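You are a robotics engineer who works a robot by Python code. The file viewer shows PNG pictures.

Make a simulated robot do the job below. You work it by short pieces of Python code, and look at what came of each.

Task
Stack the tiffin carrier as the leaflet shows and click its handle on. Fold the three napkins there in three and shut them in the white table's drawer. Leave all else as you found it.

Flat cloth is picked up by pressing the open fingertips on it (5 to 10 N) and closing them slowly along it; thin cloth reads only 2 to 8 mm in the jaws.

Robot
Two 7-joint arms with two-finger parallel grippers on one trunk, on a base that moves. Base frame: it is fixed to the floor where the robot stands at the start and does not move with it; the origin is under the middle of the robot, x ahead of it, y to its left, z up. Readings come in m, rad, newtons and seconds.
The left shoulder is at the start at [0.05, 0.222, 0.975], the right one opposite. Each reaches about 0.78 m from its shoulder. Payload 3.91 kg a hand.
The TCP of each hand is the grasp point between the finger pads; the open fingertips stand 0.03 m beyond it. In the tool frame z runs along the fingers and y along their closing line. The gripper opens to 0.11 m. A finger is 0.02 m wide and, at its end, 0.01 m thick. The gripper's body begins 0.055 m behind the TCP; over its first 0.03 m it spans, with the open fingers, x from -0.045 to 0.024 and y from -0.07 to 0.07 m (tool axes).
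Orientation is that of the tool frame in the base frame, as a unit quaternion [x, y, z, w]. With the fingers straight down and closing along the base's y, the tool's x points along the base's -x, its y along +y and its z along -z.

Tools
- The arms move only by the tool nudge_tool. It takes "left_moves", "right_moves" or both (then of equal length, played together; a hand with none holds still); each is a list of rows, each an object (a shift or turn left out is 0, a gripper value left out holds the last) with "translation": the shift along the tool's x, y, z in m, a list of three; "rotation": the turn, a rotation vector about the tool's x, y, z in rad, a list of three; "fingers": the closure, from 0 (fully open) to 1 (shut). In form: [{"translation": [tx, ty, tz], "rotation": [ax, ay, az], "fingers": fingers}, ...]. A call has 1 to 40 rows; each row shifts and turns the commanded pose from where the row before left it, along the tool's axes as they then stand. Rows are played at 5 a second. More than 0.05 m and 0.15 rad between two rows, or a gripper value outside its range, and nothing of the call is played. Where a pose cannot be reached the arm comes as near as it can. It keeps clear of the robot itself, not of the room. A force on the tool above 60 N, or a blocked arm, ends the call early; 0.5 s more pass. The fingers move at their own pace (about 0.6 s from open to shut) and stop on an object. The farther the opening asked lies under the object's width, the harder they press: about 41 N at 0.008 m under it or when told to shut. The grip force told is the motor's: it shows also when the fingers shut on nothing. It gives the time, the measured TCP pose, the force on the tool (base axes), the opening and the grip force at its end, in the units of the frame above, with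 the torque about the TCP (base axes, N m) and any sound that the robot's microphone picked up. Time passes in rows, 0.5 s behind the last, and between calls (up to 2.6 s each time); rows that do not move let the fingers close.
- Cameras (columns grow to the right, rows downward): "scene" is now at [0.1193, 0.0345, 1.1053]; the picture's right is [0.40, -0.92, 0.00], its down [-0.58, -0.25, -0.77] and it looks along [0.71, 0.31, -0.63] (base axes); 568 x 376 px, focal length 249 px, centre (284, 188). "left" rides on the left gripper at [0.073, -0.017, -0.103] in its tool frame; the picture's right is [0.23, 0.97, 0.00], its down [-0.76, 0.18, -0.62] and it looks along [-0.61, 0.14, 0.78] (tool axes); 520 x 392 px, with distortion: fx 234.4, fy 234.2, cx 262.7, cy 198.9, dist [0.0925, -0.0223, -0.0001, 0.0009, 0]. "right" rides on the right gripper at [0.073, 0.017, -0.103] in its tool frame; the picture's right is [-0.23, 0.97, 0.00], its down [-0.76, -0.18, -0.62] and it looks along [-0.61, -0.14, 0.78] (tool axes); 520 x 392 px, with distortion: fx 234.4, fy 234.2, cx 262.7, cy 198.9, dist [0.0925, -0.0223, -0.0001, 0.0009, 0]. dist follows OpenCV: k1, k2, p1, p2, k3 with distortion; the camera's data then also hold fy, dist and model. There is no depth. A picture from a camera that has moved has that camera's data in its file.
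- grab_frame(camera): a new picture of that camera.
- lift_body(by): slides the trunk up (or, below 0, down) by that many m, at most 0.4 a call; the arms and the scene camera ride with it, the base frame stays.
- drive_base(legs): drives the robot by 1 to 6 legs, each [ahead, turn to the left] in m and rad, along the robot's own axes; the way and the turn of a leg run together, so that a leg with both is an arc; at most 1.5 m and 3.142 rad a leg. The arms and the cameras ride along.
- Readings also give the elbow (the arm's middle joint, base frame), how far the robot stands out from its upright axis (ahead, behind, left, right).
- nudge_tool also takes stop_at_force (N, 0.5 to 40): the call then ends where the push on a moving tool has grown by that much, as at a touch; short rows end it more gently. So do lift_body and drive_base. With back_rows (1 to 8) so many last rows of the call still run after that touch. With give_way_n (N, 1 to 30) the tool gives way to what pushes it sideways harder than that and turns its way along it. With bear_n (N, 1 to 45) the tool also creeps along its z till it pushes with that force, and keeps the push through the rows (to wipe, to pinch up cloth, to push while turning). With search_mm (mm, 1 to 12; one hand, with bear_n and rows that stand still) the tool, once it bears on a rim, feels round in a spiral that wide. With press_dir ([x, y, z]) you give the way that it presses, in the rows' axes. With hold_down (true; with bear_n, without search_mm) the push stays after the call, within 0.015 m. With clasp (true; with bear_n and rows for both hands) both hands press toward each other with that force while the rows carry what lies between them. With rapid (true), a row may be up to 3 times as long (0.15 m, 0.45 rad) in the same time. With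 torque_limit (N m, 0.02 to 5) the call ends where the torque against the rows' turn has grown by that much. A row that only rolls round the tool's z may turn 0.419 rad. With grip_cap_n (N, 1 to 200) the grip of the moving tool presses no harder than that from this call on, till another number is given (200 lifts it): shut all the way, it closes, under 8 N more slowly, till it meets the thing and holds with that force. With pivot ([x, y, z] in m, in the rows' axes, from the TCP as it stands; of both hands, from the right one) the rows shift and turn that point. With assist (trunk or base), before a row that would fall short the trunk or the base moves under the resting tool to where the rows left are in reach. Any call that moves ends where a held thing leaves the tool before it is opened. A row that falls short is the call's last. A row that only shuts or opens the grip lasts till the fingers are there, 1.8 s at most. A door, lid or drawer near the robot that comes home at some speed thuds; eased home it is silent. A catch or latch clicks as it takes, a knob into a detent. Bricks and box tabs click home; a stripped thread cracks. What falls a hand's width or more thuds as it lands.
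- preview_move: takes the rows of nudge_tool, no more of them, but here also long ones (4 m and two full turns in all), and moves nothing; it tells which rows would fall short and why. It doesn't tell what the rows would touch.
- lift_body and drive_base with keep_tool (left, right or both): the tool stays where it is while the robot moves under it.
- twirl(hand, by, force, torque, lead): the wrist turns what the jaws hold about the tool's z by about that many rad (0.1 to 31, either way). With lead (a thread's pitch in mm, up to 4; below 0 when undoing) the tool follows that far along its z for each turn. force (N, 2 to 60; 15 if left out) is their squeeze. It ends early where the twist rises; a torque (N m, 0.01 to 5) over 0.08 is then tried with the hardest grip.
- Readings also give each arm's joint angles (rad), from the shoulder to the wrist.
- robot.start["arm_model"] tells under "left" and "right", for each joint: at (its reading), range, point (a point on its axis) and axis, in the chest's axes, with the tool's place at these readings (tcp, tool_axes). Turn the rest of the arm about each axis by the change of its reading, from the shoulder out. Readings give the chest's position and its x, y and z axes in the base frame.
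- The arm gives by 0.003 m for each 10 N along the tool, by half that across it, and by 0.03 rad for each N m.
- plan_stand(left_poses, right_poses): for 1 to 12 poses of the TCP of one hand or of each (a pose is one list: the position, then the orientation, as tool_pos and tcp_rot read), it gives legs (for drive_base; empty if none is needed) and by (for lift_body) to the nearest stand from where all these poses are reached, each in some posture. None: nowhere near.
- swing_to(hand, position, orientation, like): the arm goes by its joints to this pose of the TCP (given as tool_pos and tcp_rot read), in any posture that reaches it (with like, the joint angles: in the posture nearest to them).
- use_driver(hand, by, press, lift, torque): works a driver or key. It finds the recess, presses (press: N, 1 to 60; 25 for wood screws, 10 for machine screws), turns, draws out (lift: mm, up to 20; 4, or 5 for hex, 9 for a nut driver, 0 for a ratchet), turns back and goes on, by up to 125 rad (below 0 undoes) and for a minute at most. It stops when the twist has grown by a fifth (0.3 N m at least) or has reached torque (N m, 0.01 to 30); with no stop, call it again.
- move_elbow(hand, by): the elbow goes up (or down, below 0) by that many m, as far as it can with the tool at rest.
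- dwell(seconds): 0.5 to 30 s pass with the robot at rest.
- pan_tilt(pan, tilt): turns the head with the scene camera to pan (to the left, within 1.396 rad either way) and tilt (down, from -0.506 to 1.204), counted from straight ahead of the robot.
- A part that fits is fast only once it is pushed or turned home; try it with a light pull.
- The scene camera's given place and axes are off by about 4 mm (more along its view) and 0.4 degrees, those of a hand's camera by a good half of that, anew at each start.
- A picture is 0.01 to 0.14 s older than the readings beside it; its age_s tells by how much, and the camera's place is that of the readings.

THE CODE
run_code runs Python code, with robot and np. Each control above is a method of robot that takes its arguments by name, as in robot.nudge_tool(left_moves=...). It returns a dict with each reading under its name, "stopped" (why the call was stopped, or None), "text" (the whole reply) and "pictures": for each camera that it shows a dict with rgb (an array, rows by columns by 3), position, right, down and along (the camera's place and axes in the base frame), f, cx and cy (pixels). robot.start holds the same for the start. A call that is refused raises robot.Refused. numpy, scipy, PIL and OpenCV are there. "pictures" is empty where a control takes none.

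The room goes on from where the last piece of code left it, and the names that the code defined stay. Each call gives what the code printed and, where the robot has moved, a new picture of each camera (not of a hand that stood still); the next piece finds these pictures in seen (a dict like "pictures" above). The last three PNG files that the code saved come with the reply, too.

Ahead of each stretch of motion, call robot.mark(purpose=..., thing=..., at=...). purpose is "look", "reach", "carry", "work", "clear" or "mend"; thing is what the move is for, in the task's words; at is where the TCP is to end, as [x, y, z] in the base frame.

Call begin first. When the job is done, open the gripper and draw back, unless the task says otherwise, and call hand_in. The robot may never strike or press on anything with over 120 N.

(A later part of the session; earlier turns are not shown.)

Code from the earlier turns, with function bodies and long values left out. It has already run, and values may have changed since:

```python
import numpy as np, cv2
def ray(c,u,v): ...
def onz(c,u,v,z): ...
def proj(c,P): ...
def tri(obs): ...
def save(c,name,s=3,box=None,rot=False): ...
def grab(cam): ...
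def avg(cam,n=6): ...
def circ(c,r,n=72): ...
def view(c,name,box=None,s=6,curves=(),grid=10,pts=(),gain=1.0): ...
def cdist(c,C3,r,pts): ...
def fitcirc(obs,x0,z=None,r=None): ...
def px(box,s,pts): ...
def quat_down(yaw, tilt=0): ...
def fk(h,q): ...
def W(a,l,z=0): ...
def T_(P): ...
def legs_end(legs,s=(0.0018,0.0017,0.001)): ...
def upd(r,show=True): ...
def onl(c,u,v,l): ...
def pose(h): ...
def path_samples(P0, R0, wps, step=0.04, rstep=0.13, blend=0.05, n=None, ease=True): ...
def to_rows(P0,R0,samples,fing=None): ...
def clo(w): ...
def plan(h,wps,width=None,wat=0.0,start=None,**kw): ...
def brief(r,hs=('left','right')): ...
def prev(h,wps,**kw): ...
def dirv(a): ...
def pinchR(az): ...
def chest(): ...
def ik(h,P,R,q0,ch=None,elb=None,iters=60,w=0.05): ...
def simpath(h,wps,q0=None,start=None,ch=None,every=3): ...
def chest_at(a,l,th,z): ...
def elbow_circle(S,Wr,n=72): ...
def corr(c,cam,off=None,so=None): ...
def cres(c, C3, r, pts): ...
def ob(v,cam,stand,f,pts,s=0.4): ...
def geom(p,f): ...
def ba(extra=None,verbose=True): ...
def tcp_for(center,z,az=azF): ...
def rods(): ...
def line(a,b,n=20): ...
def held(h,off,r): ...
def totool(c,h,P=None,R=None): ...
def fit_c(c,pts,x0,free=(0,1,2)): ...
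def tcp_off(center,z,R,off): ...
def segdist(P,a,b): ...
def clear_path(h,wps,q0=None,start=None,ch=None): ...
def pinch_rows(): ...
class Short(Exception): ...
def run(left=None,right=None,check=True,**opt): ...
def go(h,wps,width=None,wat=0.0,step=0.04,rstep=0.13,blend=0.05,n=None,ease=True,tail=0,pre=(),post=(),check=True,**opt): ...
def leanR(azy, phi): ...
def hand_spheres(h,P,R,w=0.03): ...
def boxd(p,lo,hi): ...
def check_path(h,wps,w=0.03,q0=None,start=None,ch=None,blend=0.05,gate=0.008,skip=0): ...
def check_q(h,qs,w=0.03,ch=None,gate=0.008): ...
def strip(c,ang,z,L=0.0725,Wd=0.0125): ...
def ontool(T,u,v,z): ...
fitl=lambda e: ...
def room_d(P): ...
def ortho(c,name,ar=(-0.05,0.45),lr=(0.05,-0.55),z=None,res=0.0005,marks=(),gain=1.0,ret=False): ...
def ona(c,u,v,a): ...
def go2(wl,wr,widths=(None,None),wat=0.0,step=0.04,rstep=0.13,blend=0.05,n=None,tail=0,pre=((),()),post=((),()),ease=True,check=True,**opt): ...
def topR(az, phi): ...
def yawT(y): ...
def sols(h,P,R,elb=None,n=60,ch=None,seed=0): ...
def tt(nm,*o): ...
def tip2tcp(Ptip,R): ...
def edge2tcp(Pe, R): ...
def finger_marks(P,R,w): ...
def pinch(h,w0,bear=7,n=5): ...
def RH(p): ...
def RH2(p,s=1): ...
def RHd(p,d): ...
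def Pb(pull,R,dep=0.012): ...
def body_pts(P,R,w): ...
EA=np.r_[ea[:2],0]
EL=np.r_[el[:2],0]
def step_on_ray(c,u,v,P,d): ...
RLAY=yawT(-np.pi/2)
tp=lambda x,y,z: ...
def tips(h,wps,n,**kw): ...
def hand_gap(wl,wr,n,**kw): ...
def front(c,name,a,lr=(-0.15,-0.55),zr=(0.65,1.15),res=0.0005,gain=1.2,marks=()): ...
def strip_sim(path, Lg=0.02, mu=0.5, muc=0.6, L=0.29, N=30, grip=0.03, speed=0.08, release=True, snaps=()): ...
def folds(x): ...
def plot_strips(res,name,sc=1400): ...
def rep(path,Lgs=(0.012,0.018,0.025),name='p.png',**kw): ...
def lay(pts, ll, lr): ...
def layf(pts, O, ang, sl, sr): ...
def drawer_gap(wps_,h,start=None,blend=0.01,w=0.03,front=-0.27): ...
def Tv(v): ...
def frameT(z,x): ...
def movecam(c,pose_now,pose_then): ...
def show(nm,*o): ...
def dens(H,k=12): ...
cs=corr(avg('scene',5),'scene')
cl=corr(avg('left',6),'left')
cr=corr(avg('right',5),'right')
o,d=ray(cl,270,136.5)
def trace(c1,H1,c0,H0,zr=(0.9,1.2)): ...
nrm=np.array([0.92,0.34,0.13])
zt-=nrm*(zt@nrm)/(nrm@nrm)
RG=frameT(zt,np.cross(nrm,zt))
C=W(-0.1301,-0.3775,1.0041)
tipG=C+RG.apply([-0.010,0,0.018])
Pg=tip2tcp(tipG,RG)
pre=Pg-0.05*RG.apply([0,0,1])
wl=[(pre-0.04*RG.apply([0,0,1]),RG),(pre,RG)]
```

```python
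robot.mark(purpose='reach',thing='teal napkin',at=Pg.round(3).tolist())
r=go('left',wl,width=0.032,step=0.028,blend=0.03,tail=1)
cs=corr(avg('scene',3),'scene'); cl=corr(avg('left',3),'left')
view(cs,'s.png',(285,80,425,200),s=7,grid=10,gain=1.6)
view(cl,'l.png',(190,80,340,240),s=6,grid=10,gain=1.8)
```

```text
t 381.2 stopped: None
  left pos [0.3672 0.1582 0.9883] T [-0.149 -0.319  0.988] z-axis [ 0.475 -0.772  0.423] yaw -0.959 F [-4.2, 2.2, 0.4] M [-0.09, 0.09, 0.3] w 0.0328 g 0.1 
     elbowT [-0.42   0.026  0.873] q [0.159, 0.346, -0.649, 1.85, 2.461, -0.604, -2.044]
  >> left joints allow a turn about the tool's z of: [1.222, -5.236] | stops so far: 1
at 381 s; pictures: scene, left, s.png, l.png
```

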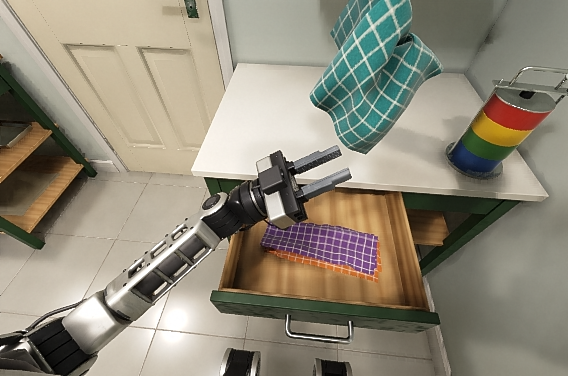

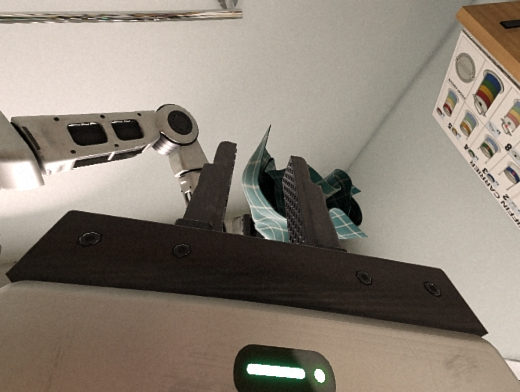

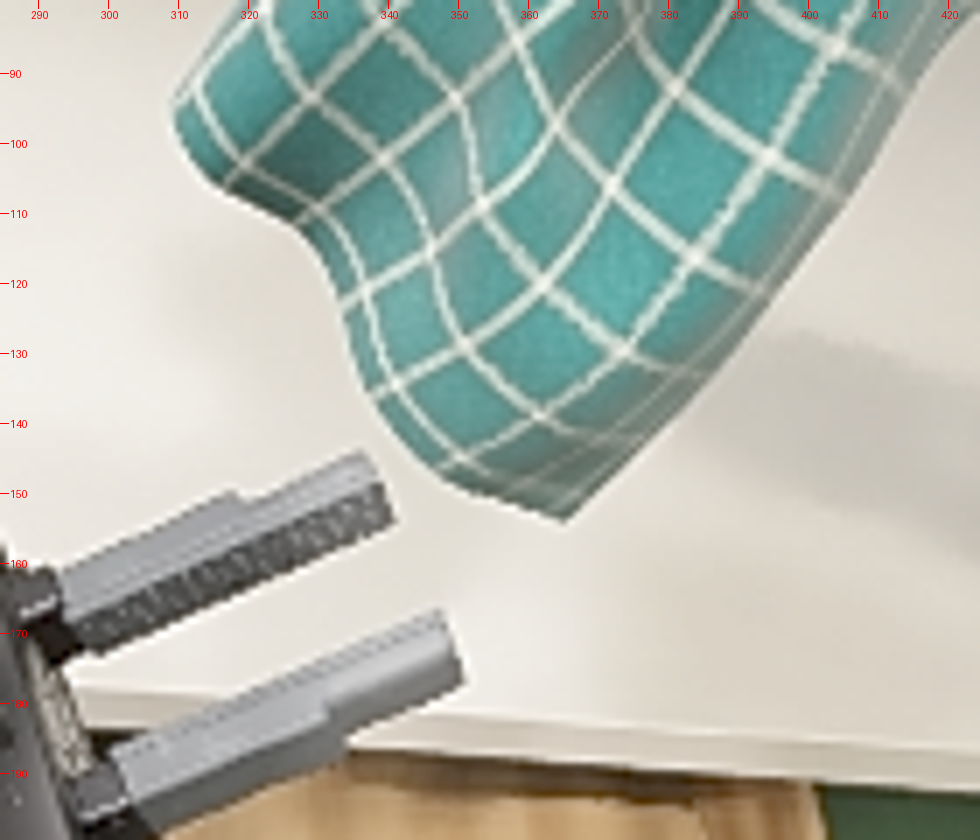

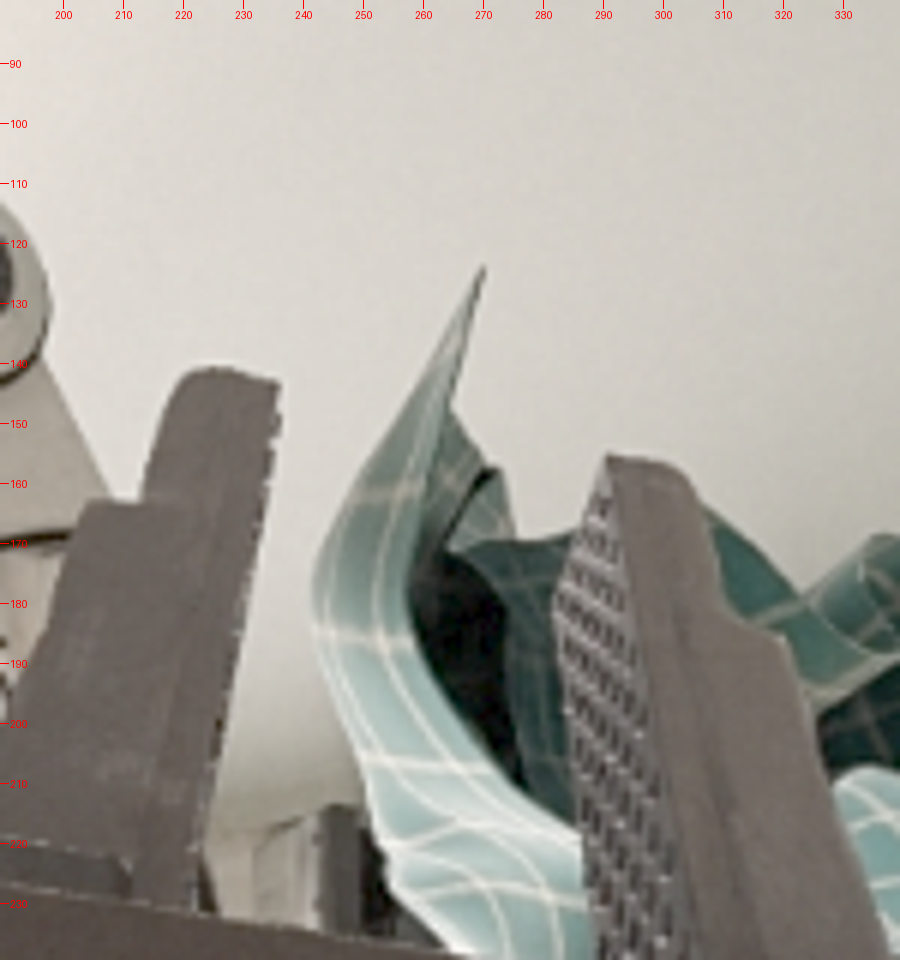

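```python
P,R=pose('left')
X=W(*tt('corner',(cs,365.3,154),(cl,270,123.5))); c=R.inv().apply(X-P); print(c.round(4))
d=np.array([c[0]-0.010,c[1]-0.001,c[2]+0.018-0.03]); assert np.abs(d[:2]).max()<0.008
r=go('left',[(P+R.apply(d),R)],step=0.016,post=[{},{'fingers':1.0},{}])
cs=corr(avg('scene',2),'scene')
view(cs,'s.png',(300,80,440,200),s=7,grid=10,gain=1.6)
wl=[(W(-0.12,-0.25,1.08),topR(np.pi/2,-1.1)),(W(-0.10,-0.125,1.245),RLAY)]
wr=[(W(-0.10,-0.385,1.21),topR(0.8,0.8)),(W(-0.105,-0.29,1.11),topR(1.35,1.0))]
n=20
print(hand_gap(wl,wr,n).round(3)); print(np.linalg.norm(tips('left',wl,n)-tips('right',wr,n),axis=1).round(3))
check_path('right',wr,w=0.004); simpath('left',wl,every=5)
print(robot.preview_move(left_moves=plan('left',wl,n=n),right_moves=plan('right',wr,n=n))['text'])
```

```text
corner [-0.1285 -0.3774  1.0021] [[0.2, 0.2], [0.4, 0.5]]
[0.0138 0.0008 0.0617]
t 386.2 stopped: None
  left pos [0.3914 0.1175 1.0055] T [-0.136 -0.365  1.006] z-axis [ 0.476 -0.771  0.424] yaw -0.958 F [-2.4, 0.2, 1.1] M [0.11, 0.11, 0.2] w 0.0016 g 41.2 
     elbowT [-0.392 -0.005  0.872] q [0.255, 0.237, -0.724, 1.794, 2.386, -0.513, -1.997]
  >> left joints allow a turn about the tool's z of: [1.222, -5.236] | stops so far: 1
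[0.189 0.179 0.169 0.161 0.154 0.148 0.145 0.143 0.14  0.134 0.127 0.118
 0.111 0.108 0.11  0.118 0.13  0.145 0.154 0.157]
[0.201 0.192 0.183 0.175 0.169 0.164 0.16  0.158 0.156 0.15  0.142 0.133
 0.126 0.122 0.123 0.13  0.141 0.157 0.175 0.185]
{'rail': (0.068, 'elbow', 8), 'rail_any': (0.052, 'elbow', 8)} n 15 ikerr 0.0 q [ 1.35  0.73 -1.09  2.   -1.46  0.95 -0.14] elbow [-0.249 -0.693  1.109]
[-0.135 -0.359  1.009] elb [-0.381  0.013  0.881] [ 0.3   0.3  -0.76  1.83  2.37 -0.46 -1.92] 0.0
[-0.127 -0.3    1.047] elb [-0.29   0.142  1.048] [ 1.05  0.82 -1.26  2.03  2.3  -0.32 -1.18] 0.0
[-0.119 -0.242  1.092] elb [-0.28   0.158  1.157] [ 1.59  0.9  -1.46  1.94  2.25 -0.82 -0.75] 0.0
[-0.11  -0.186  1.164] elb [-0.274  0.133  1.24 ] [ 1.97  0.78 -1.51  1.73  2.2  -1.39 -0.55] 0.0
[-0.101 -0.131  1.238] elb [-0.271  0.08   1.309] [ 2.22  0.57 -1.6   1.41  2.11 -1.92 -0.63] 0.0
[-0.1   -0.125  1.245] elb [-0.272  0.074  1.315] [ 2.24  0.54 -1.61  1.37  2.1  -1.97 -0.65] 0.0
every row is in reach
at 387 s; pictures: scene, left, s.png
```

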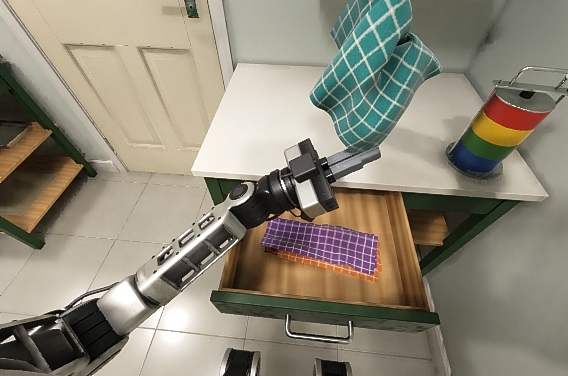

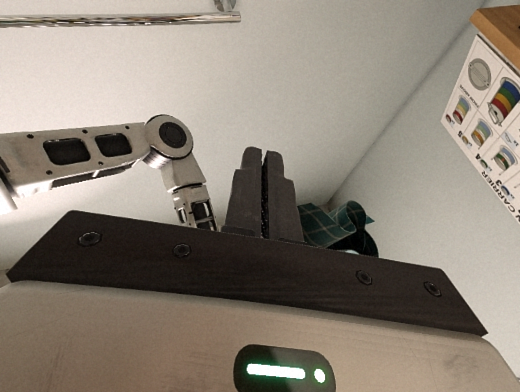

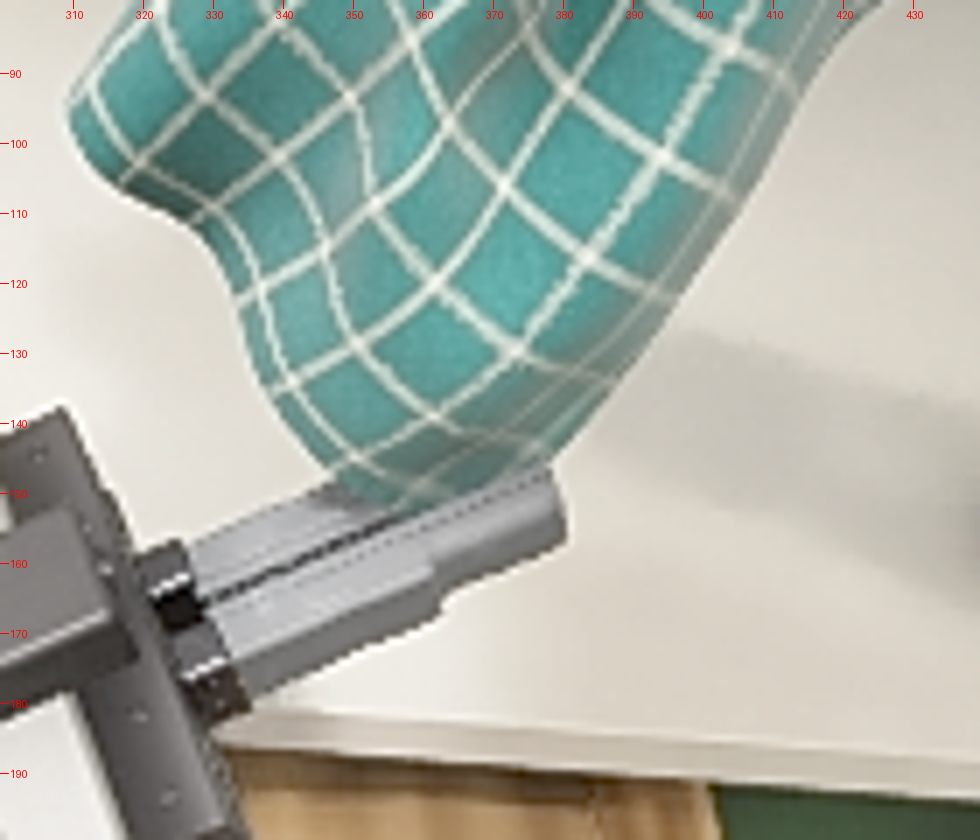

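```python
wl=[(W(-0.125,-0.215,1.06),topR(np.pi/2,-1.15)),(W(-0.10,-0.125,1.245),RLAY)]
wr=[(W(-0.10,-0.41,1.20),topR(0.7,0.75)),(W(-0.105,-0.30,1.09),topR(1.35,1.0))]
n=22
g=hand_gap(wl,wr,n); d=np.linalg.norm(tips('left',wl,n)-tips('right',wr,n),axis=1); print(g.min(),d.round(3)); assert d.max()<0.215
check_path('right',wr,w=0.004,gate=0.025)
robot.mark(purpose='carry',thing='teal napkin',at=wl[-1][0].round(3).tolist())
r=go2(wl,wr,n=n)
view(grab('scene'),'s0.png',(120,0,400,220),s=3.5,grid=20,gain=1.5)
RS=topR(1.5,1.45)
wr=[(W(-0.115,-0.335,1.075),topR(1.4,1.1)),(W(-0.125,-0.32,1.02),RS)]
check_path('right',wr,w=0.04,gate=0.02)
robot.mark(purpose='clear',thing='teal napkin',at=wr[-1][0].round(3).tolist())
r=go('right',wr,step=0.025,pre=[{'fingers':clo(0.035)}],tail=2)
```

```text
0.13648857432059752 [0.201 0.193 0.186 0.181 0.179 0.18  0.183 0.188 0.19  0.189 0.182 0.172
 0.162 0.154 0.15  0.149 0.152 0.159 0.169 0.182 0.198 0.206]
{'rail': (0.056, 'elbow', 8), 'rail_any': (0.041, 'elbow', 8)} n 15 ikerr 0.0 q [ 1.31  0.78 -1.12  2.02 -1.46  0.9  -0.19] elbow [-0.259 -0.703  1.103]
t 391.7 stopped: None
  left pos [0.3612 0.3573 1.2453] T [-0.102 -0.125  1.245] z-axis [-0.001  0.006 -1.   ] yaw -1.303 F [-1.7, -2.9, -2.9] M [0.16, -0.2, -0.02] w 0.0016 g 41.1 
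     elbowT [-0.272  0.075  1.315] q [2.236, 0.546, -1.606, 1.386, 2.094, -1.967, -0.634]
  right pos [0.4042 0.1892 1.0904] T [-0.105 -0.299  1.09 ] z-axis [-0.04   0.844 -0.534] yaw -1.526 F [-0.2, 1.2, -1.5] M [0.52, 0.17, 0.1] w 0.0027 g 12.7 
     elbowT [-0.259 -0.702  1.1  ] q [1.295, 0.77, -1.101, 2.018, -1.464, 0.908, -0.187]
  >> left joints allow a turn about the tool's z of: [2.269, -4.014] | right joints allow a turn about the tool's z of: [4.887, -2.793] | stops so far: 1
{'rail': (0.075, 'elbow', 2), 'rail_any': (0.029, 'elbow', 3)} n 7 ikerr 0.0 q [ 0.7   0.83 -0.86  1.97 -0.95  0.69 -1.11] elbow [-0.333 -0.717  0.998]
t 393.9 stopped: None
  right pos [0.3901 0.162  1.0197] T [-0.125 -0.321  1.02 ] z-axis [-0.191  0.973 -0.129] yaw -1.377 F [0.5, -1.5, -3.9] M [0.54, 0.08, 0.09] w 0.0347 g 0.1 
     elbowT [-0.333 -0.719  1.001] q [0.71, 0.841, -0.874, 1.97, -0.949, 0.684, -1.103]
  >> right joints allow a turn about the tool's z of: [5.585, -2.094] | stops so far: 1
at 394 s; pictures: scene, right, left, s0.png
```

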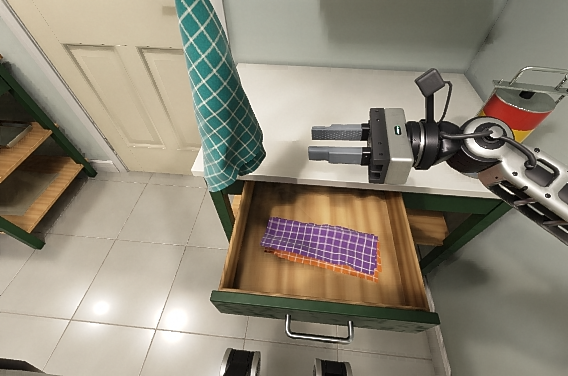

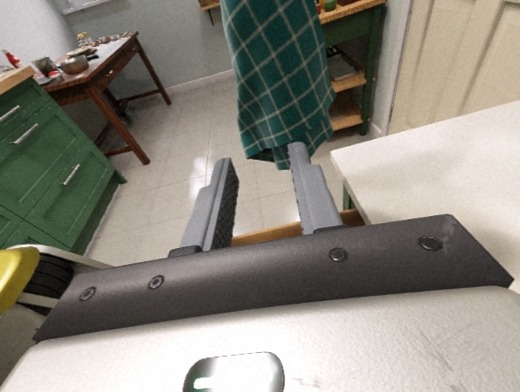

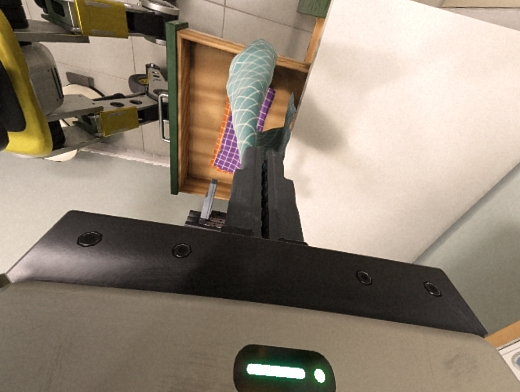

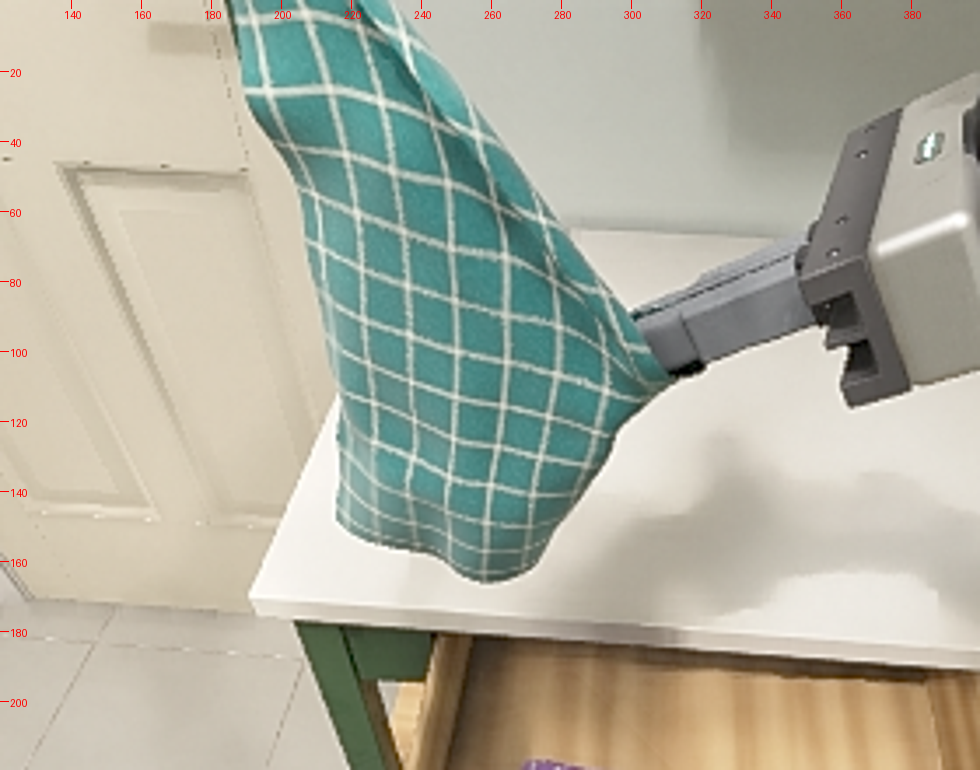

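```python
cs=corr(grab('scene'),'scene'); cl=corr(grab('left'),'left'); cr=corr(grab('right'),'right')
view(cs,'s.png',(130,0,300,215),s=4.8,grid=10,gain=1.6)
view(cl,'l.png',(190,15,340,185),s=5.5,grid=10,gain=1.5)
view(cr,'r.png',(180,0,370,185),s=5,grid=10,gain=1.8)
```

```text
at 396 s; pictures: s.png, l.png, r.png
```

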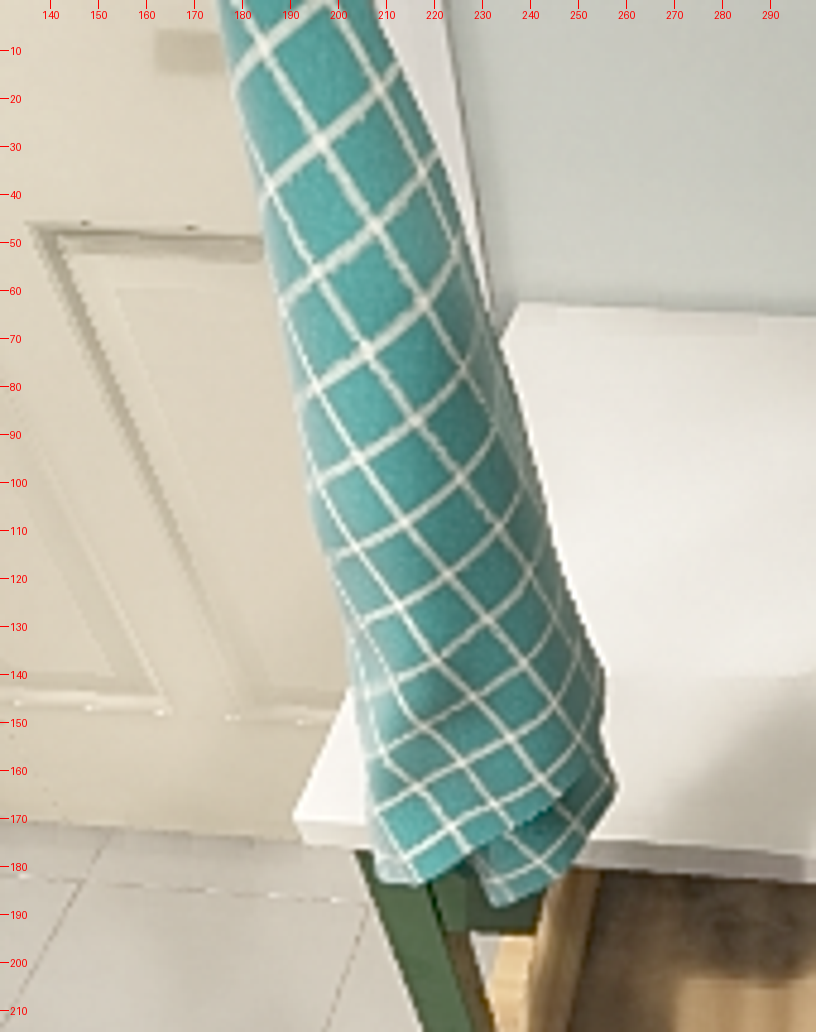

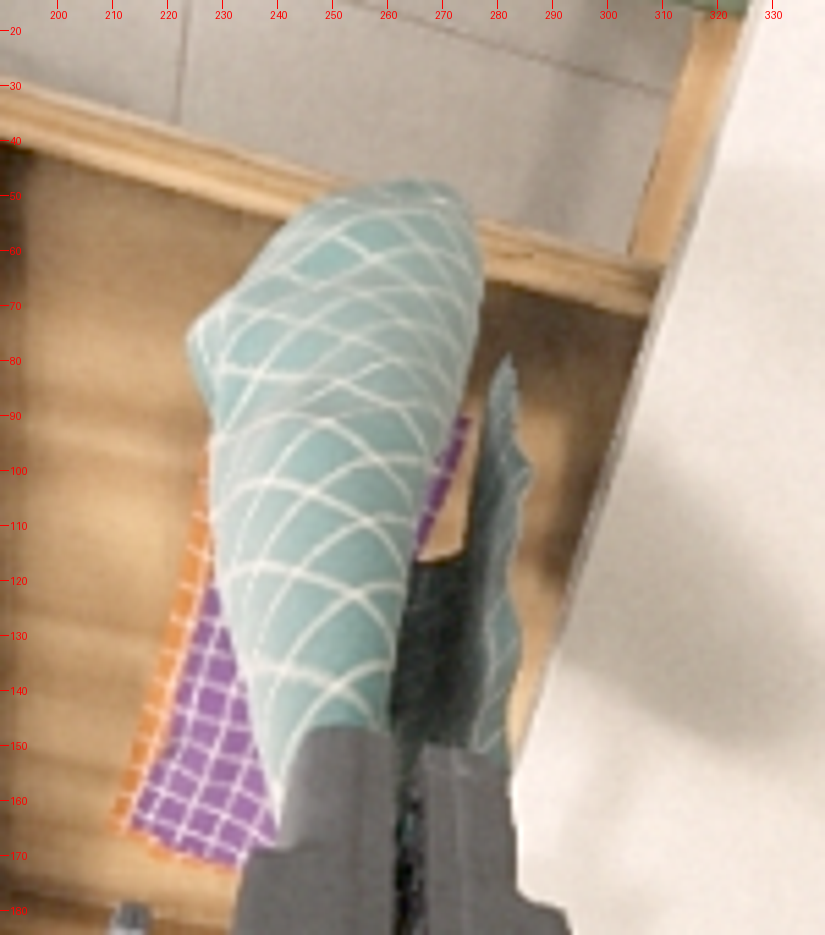

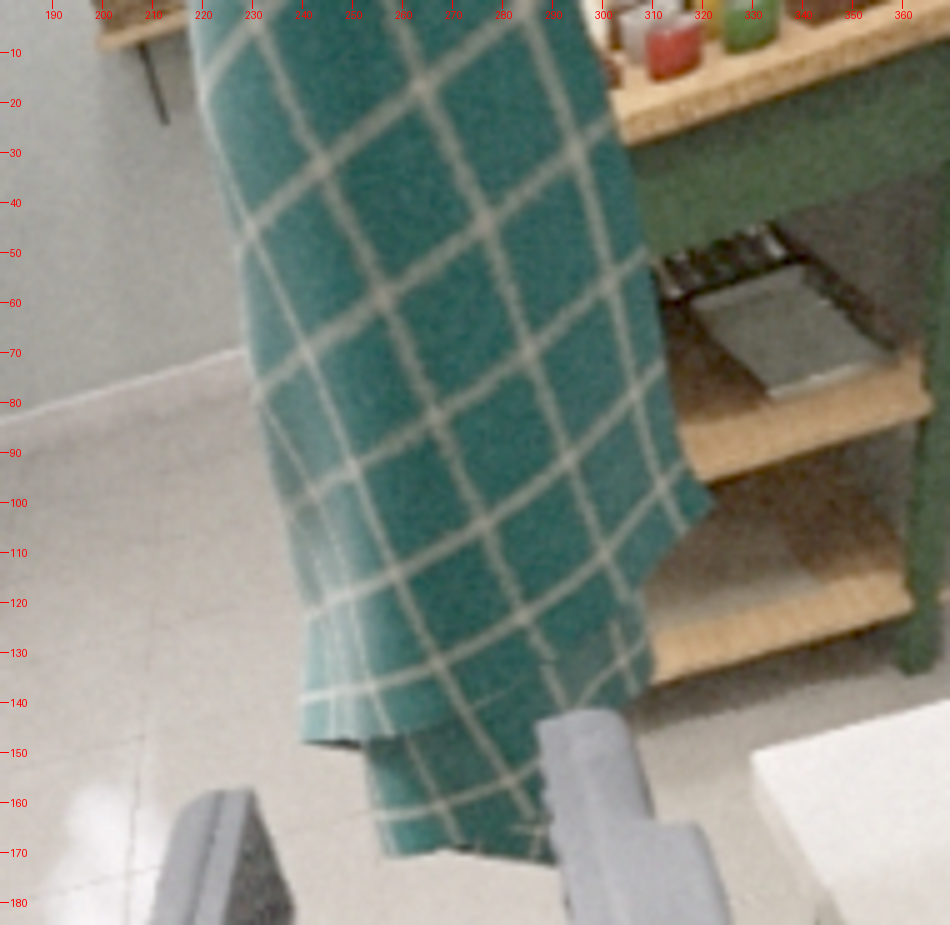

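```python
cs=corr(grab('scene'),'scene'); cr=corr(grab('right'),'right')
view(cs,'s.png',(205,105,275,195),s=10,grid=10,gain=1.7)
view(cr,'r.png',(230,50,345,180),s=7,grid=10,gain=1.9)
```

```text
at 399 s; pictures: s.png, r.png
```

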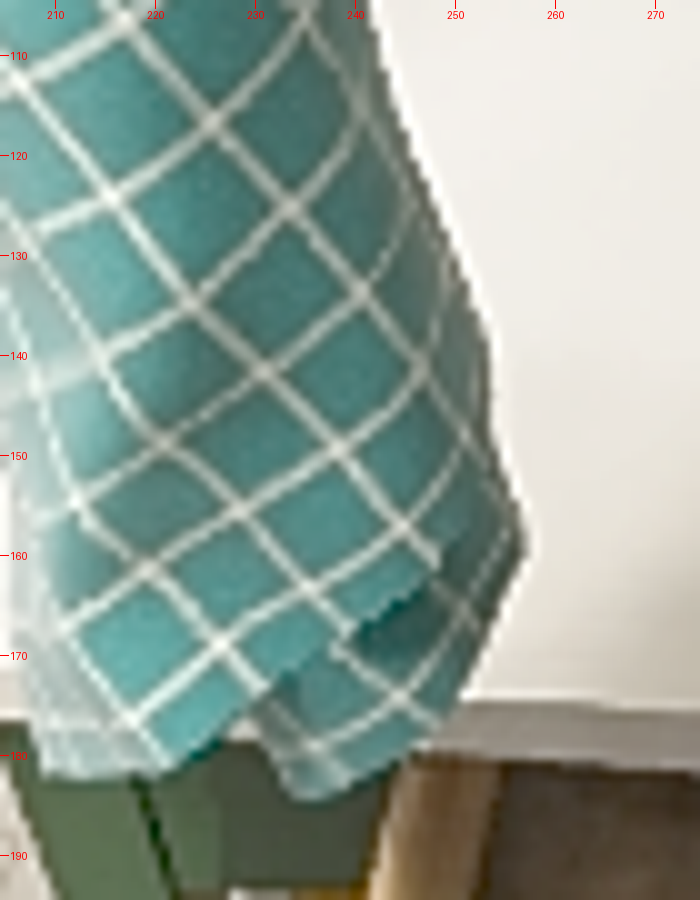

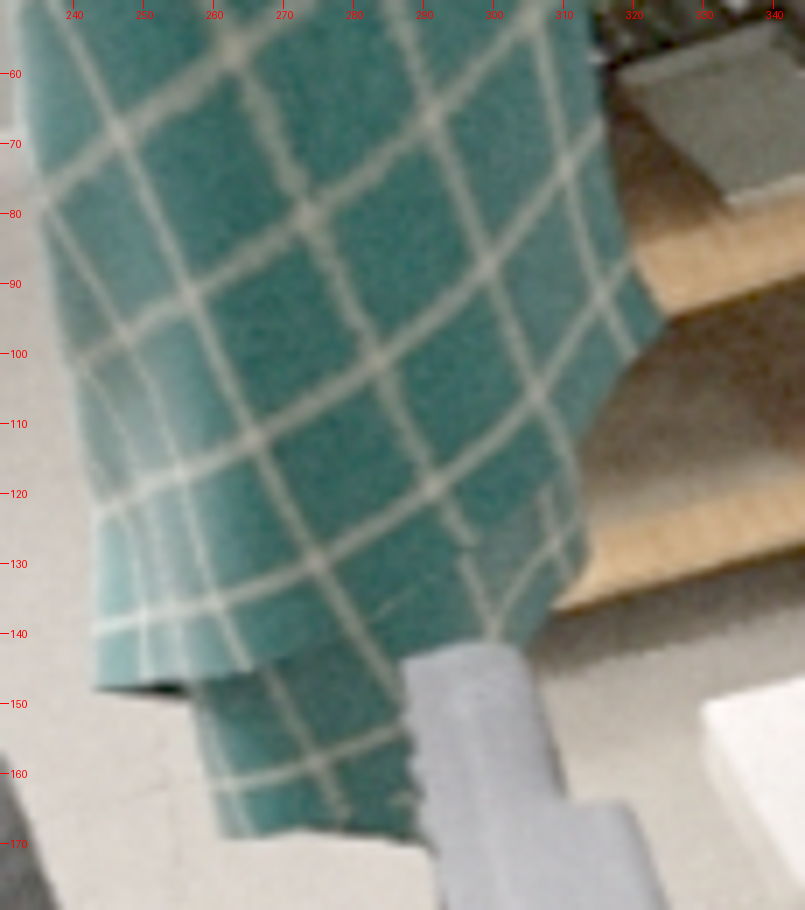

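```python
tt('C1',(cs,253,138),(cr,324.5,95))
tt('g1',(cs,252,139),(cr,315,92))
tt('g2',(cs,250.5,148),(cr,306,106))
tt('g3',(cs,244.5,157),(cr,291.5,119.5))
tt('g4',(cs,235.5,163.5),(cr,274.5,130.5))
tt('g5',(cs,226.5,169),(cr,260,136))
tt('inner',(cs,251,166),(cr,299.5,141)); tt('inner2',(cs,244.5,174),(cr,290,152)); tt('inner3',(cs,255,157),(cr,308.5,127))
```

```text
C1 [-0.0636 -0.1892  0.9831] [[-1.5, -9.0], [-8.5, 16.4]]
g1 [-0.0726 -0.1895  0.9887] [[-1.6, -9.3], [-8.3, 16.8]]
g2 [-0.0818 -0.1865  0.9759] [[-2.0, -9.2], [-7.7, 15.7]]
g3 [-0.0955 -0.1765  0.9625] [[-2.2, -7.6], [-5.6, 12.1]]
g4 [-0.1119 -0.1637  0.9529] [[-1.6, -4.2], [-2.6, 6.3]]
g5 [-0.1279 -0.1522  0.9483] [[-0.8, -1.7], [-0.9, 2.5]]
inner [-0.0915 -0.1839  0.937 ] [[-2.6, -7.6], [-5.9, 11.9]]
inner2 [-0.1014 -0.1719  0.9195] [[-2.3, -5.8], [-4.0, 8.6]]
inner3 [-0.0824 -0.1919  0.955 ] [[-2.4, -8.9], [-7.5, 14.6]]
at 399 s; pictures: none, as the robot has not moved
```

```python
S=[(253,138),(252,139),(250.5,148),(244.5,157),(235.5,163.5),(226.5,169),(217.5,176.5),(246.5,141.5),(238.5,149.5),(251,166),(244.5,174),(255,157)]
Rr=[(324.5,95),(315,92),(306,106),(291.5,119.5),(274.5,130.5),(260,136),(250,137.5),(299,87.5),(283.5,101.5),(266,112),(255,117),(299.5,141),(274.5,158.5),(308.5,127)]
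for s_ in S:
    for r_ in Rr:
        X,e=tri([(cs,*s_),(cr,*r_)])
        if np.abs(np.concatenate(e)).max()<2.5: print(s_,r_,T_(X).round(3),np.abs(np.concatenate(e)).max().round(1))
```

```text
(253, 138) (291.5, 119.5) [-0.09  -0.197  0.986] 0.3
(253, 138) (266, 112) [-0.112 -0.203  1.004] 0.7
(253, 138) (308.5, 127) [-0.073 -0.192  0.97 ] 0.1
(252, 139) (291.5, 119.5) [-0.09  -0.195  0.984] 0.9
(252, 139) (266, 112) [-0.112 -0.201  1.003] 0.1
(252, 139) (308.5, 127) [-0.073 -0.19   0.969] 0.4
(250.5, 148) (274.5, 130.5) [-0.108 -0.195  0.979] 0.2
(250.5, 148) (255, 117) [-0.125 -0.2    0.998] 2.4
(250.5, 148) (299.5, 141) [-0.083 -0.188  0.955] 0.6
(244.5, 157) (260, 136) [-0.124 -0.188  0.973] 0.3
(235.5, 163.5) (260, 136) [-0.126 -0.17   0.96 ] 1.5
(235.5, 163.5) (250, 137.5) [-0.136 -0.174  0.967] 0.9
(226.5, 169) (250, 137.5) [-0.138 -0.157  0.956] 0.2
(217.5, 176.5) (250, 137.5) [-0.142 -0.139  0.942] 2.2
(246.5, 141.5) (291.5, 119.5) [-0.089 -0.184  0.978] 1.5
(246.5, 141.5) (266, 112) [-0.113 -0.191  0.998] 0.5
(246.5, 141.5) (308.5, 127) [-0.071 -0.179  0.961] 1.0
(238.5, 149.5) (274.5, 130.5) [-0.106 -0.174  0.969] 2.3
(238.5, 149.5) (255, 117) [-0.125 -0.18   0.99 ] 0.3
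(251, 166) (274.5, 158.5) [-0.115 -0.194  0.943] 0.3
(255, 157) (250, 137.5) [-0.134 -0.208  0.985] 0.4
at 399 s; pictures: none, as the robot has not moved
```

```python
wl=[(W(-0.085,-0.115,1.245),yawT(-np.pi/2-1.9))]
robot.mark(purpose='work',thing='teal napkin',at=wl[0][0].round(3).tolist())
r=go('left',wl,rstep=0.11,tail=3)
```

```text
t 403.1 stopped: None
  left pos [0.3756 0.3718 1.2451] T [-0.084 -0.115  1.245] z-axis [ 0.002  0.002 -1.   ] yaw -3.204 F [-1.6, -1.5, 1.0] M [0.18, -0.31, -0.03] w 0.0016 g 41.5 
     elbowT [-0.276  0.07   1.323] q [2.279, 0.527, -1.716, 1.306, 2.117, -1.932, -2.637]
  >> left joints allow a turn about the tool's z of: [0.349, -5.934] | stops so far: 1
at 403 s; pictures: scene, left
```

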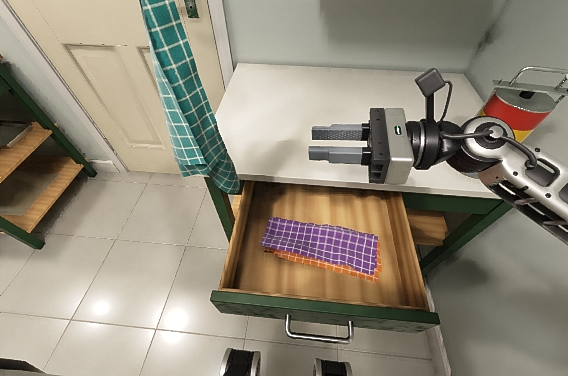

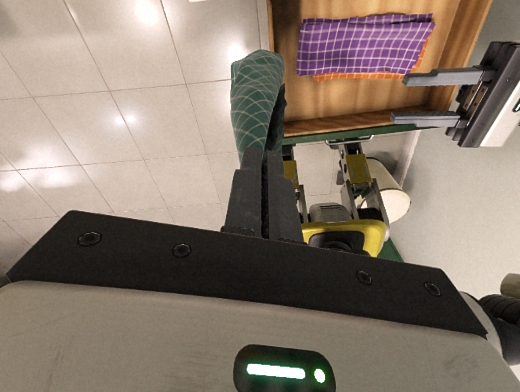

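```python
cs=corr(grab('scene'),'scene'); cr=corr(grab('right'),'right'); cl=corr(grab('left'),'left')
view(cs,'s.png',(160,70,290,210),s=7,grid=10,gain=1.7)
view(cr,'r.png',(190,0,350,180),s=5.5,grid=10,gain=2.0)
```

```text
at 404 s; pictures: s.png, r.png
```

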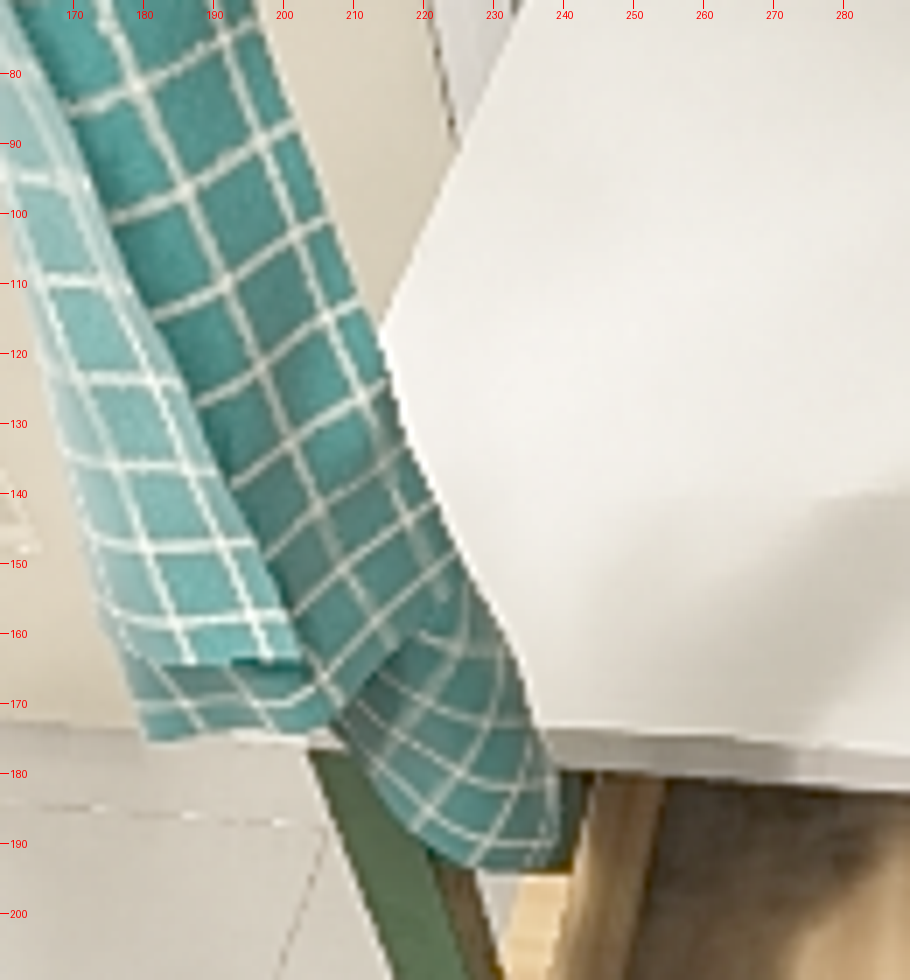

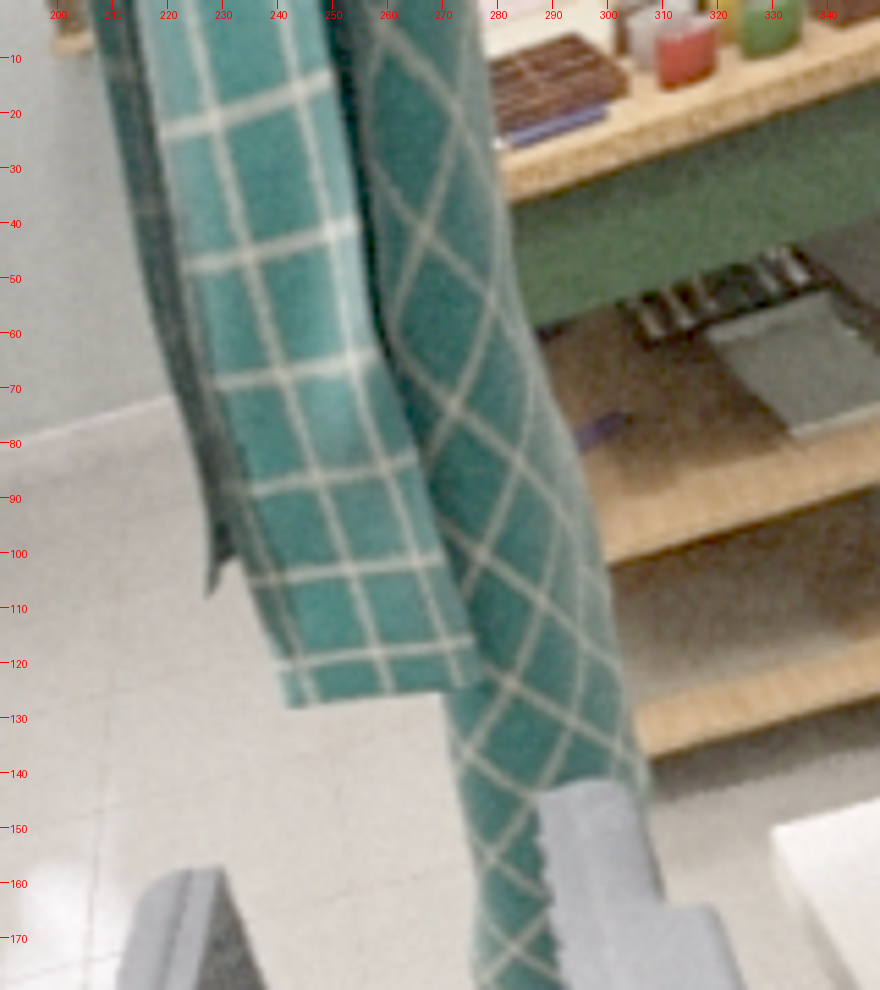

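```python
cs=corr(avg('scene',4),'scene'); cr=corr(avg('right',6),'right')
view(cs,'s.png',(165,110,235,180),s=13,grid=10,gain=1.6)
view(cr,'r.png',(200,30,290,135),s=9,grid=10,gain=2.0)
tt('C1',(cs,202.5,164),(cr,227,108))
tt('C3',(cs,226,153),(cr,277,124))
tt('h11',(cs,220.5,152),(cr,271,117.5)); tt('h21',(cs,213,158.5),(cr,258.5,118.5)); tt('h31',(cs,205,167),(cr,245.5,120.5))
tt('h12',(cs,218,143.5),(cr,266,101.5)); tt('h22',(cs,209,151),(cr,253.5,103)); tt('h23',(cs,205,142),(cr,248,86)); tt('h24',(cs,201,132.5),(cr,241,67.5))
print('hem'); _=trace(cs,[(199.5,157),(195.5,147),(190.5,136),(185.5,124),(179.5,110)],cr,[(227,108),(227.5,97),(226,86),(222,70),(217,52),(213,35),(209,15)],zr=(0.93,1.1))
```

```text
C1 [-0.1571 -0.1292  0.9851] [[-0.2, -0.4], [-0.1, 0.5]]
C3 [-0.1026 -0.148   0.9582] [[-0.1, -0.3], [-0.1, 0.4]]
h11 [-0.1078 -0.1408  0.9647] [[-0.1, -0.2], [-0.1, 0.3]]
h21 [-0.1231 -0.1315  0.9631] [[-0.1, -0.2], [-0.1, 0.3]]
h31 [-0.1407 -0.1219  0.9601] [[-0.2, -0.4], [-0.2, 0.5]]
h12 [-0.1095 -0.1413  0.9855] [[-0.0, -0.1], [-0.1, 0.2]]
h22 [-0.1246 -0.1293  0.9822] [[-0.2, -0.4], [-0.2, 0.6]]
h23 [-0.1256 -0.128   1.0021] [[-0.1, -0.3], [-0.1, 0.4]]
h24 [-0.1276 -0.1276  1.0221] [[-0.0, -0.1], [-0.0, 0.1]]
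hem
(199.5, 157) [227.5  97.9] 0.5 [-0.1528 -0.1259  0.9952]
(195.5, 147) [225.  82.] 0.6 [-0.1495 -0.1235  1.0119]
(190.5, 136) [219.5  61. ] 0.0 [-0.1484 -0.1214  1.032 ]
(185.5, 124) [213.7  37.8] 0.3 [-0.1469 -0.1197  1.0519]
(179.5, 110) [209.  15.] 3.1 [-0.144  -0.1167  1.0701]
at 404 s; pictures: s.png, r.png
```

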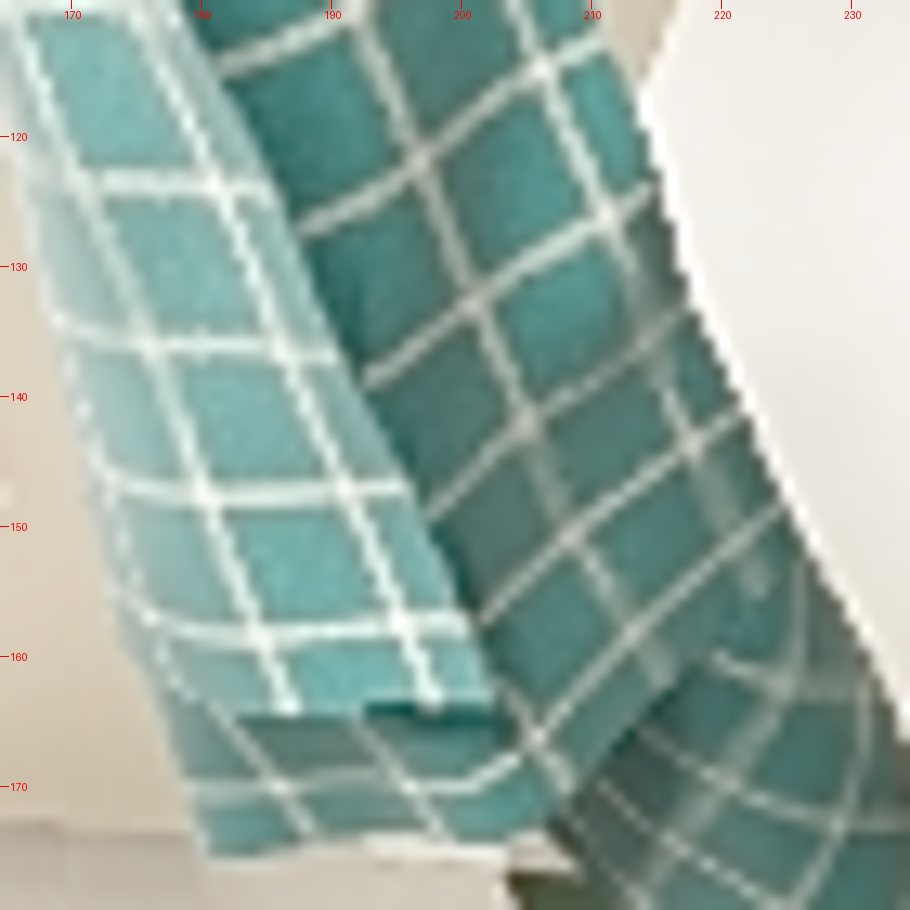

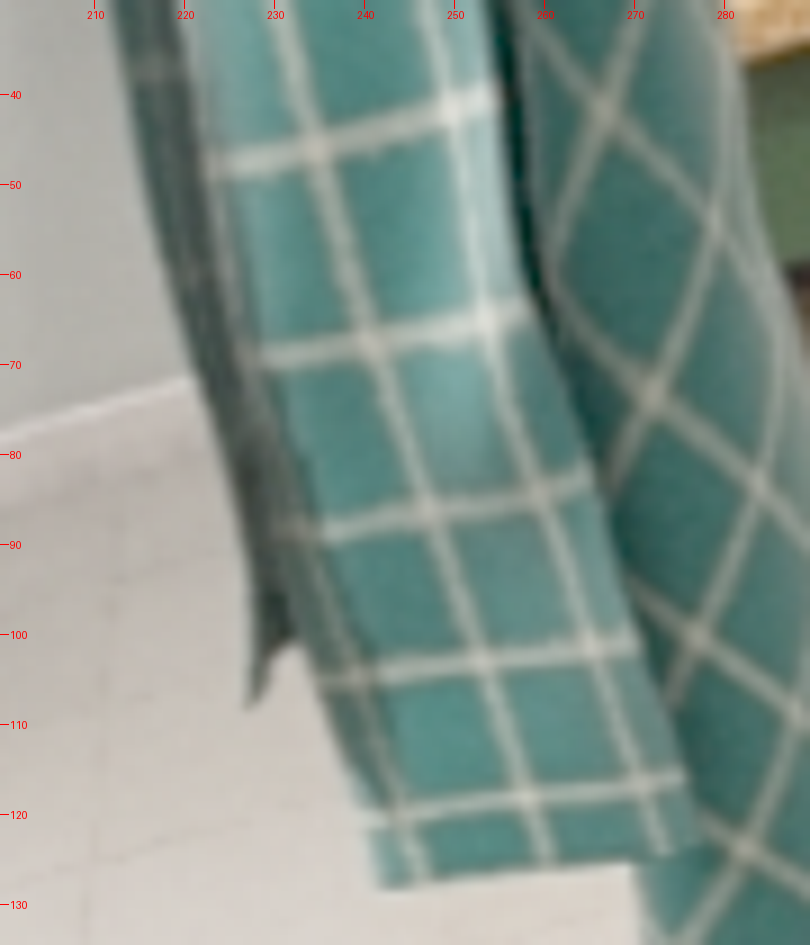

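```python
RG=frameT([-0.25,0.96,-0.12],[0.27,0.2,0.93]); C=W(-0.1571,-0.1292,0.9851)
print([np.round([RG.apply(v)@EA,RG.apply(v)@EL,RG.apply(v)[2]],2) for v in np.eye(3)])
tipG=C+RG.apply([0.011,-0.007,0.02]); Pg=tip2tcp(tipG,RG); pre=Pg-0.03*RG.apply([0,0,1])
wr=[(pre-0.04*RG.apply([0,0,1])-0.008*EA,RG),(pre,RG)]
check_path('right',wr,w=0.03,blend=0.02,gate=0.02)
robot.mark(purpose='reach',thing='teal napkin',at=Pg.round(3).tolist())
r=go('right',wr,width=0.024,step=0.022,blend=0.02,tail=1)
cs=corr(avg('scene',3),'scene'); cr=corr(avg('right',4),'right')
view(cs,'s.png',(165,115,255,195),s=10,grid=10,gain=1.7)
view(cr,'r.png',(200,70,340,230),s=6,grid=10,gain=2.0)
```

```text
[array([0.28, 0.19, 0.94]), array([ 0.93,  0.2 , -0.31]), array([-0.25,  0.96, -0.12])]
{'rail_any': (0.045, 'elbow', 0)} n 9 ikerr 0.0 q [ 0.91  0.36 -1.13  1.65 -0.97  0.79 -0.86] elbow [-0.249 -0.595  0.984]
t 406.7 stopped: None
  right pos [0.3243 0.3039 1.0026] T [-0.152 -0.167  1.003] z-axis [-0.499  0.859 -0.117] yaw -1.083 F [2.5, -1.4, -3.4] M [0.44, 0.28, 0.16] w 0.0238 g 0.1 
     elbowT [-0.25  -0.594  0.982] q [0.902, 0.356, -1.121, 1.646, -0.979, 0.805, -0.866]
  >> right joints allow a turn about the tool's z of: [5.236, -2.269] | stops so far: 1
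at 407 s; pictures: scene, right, s.png, r.png
```

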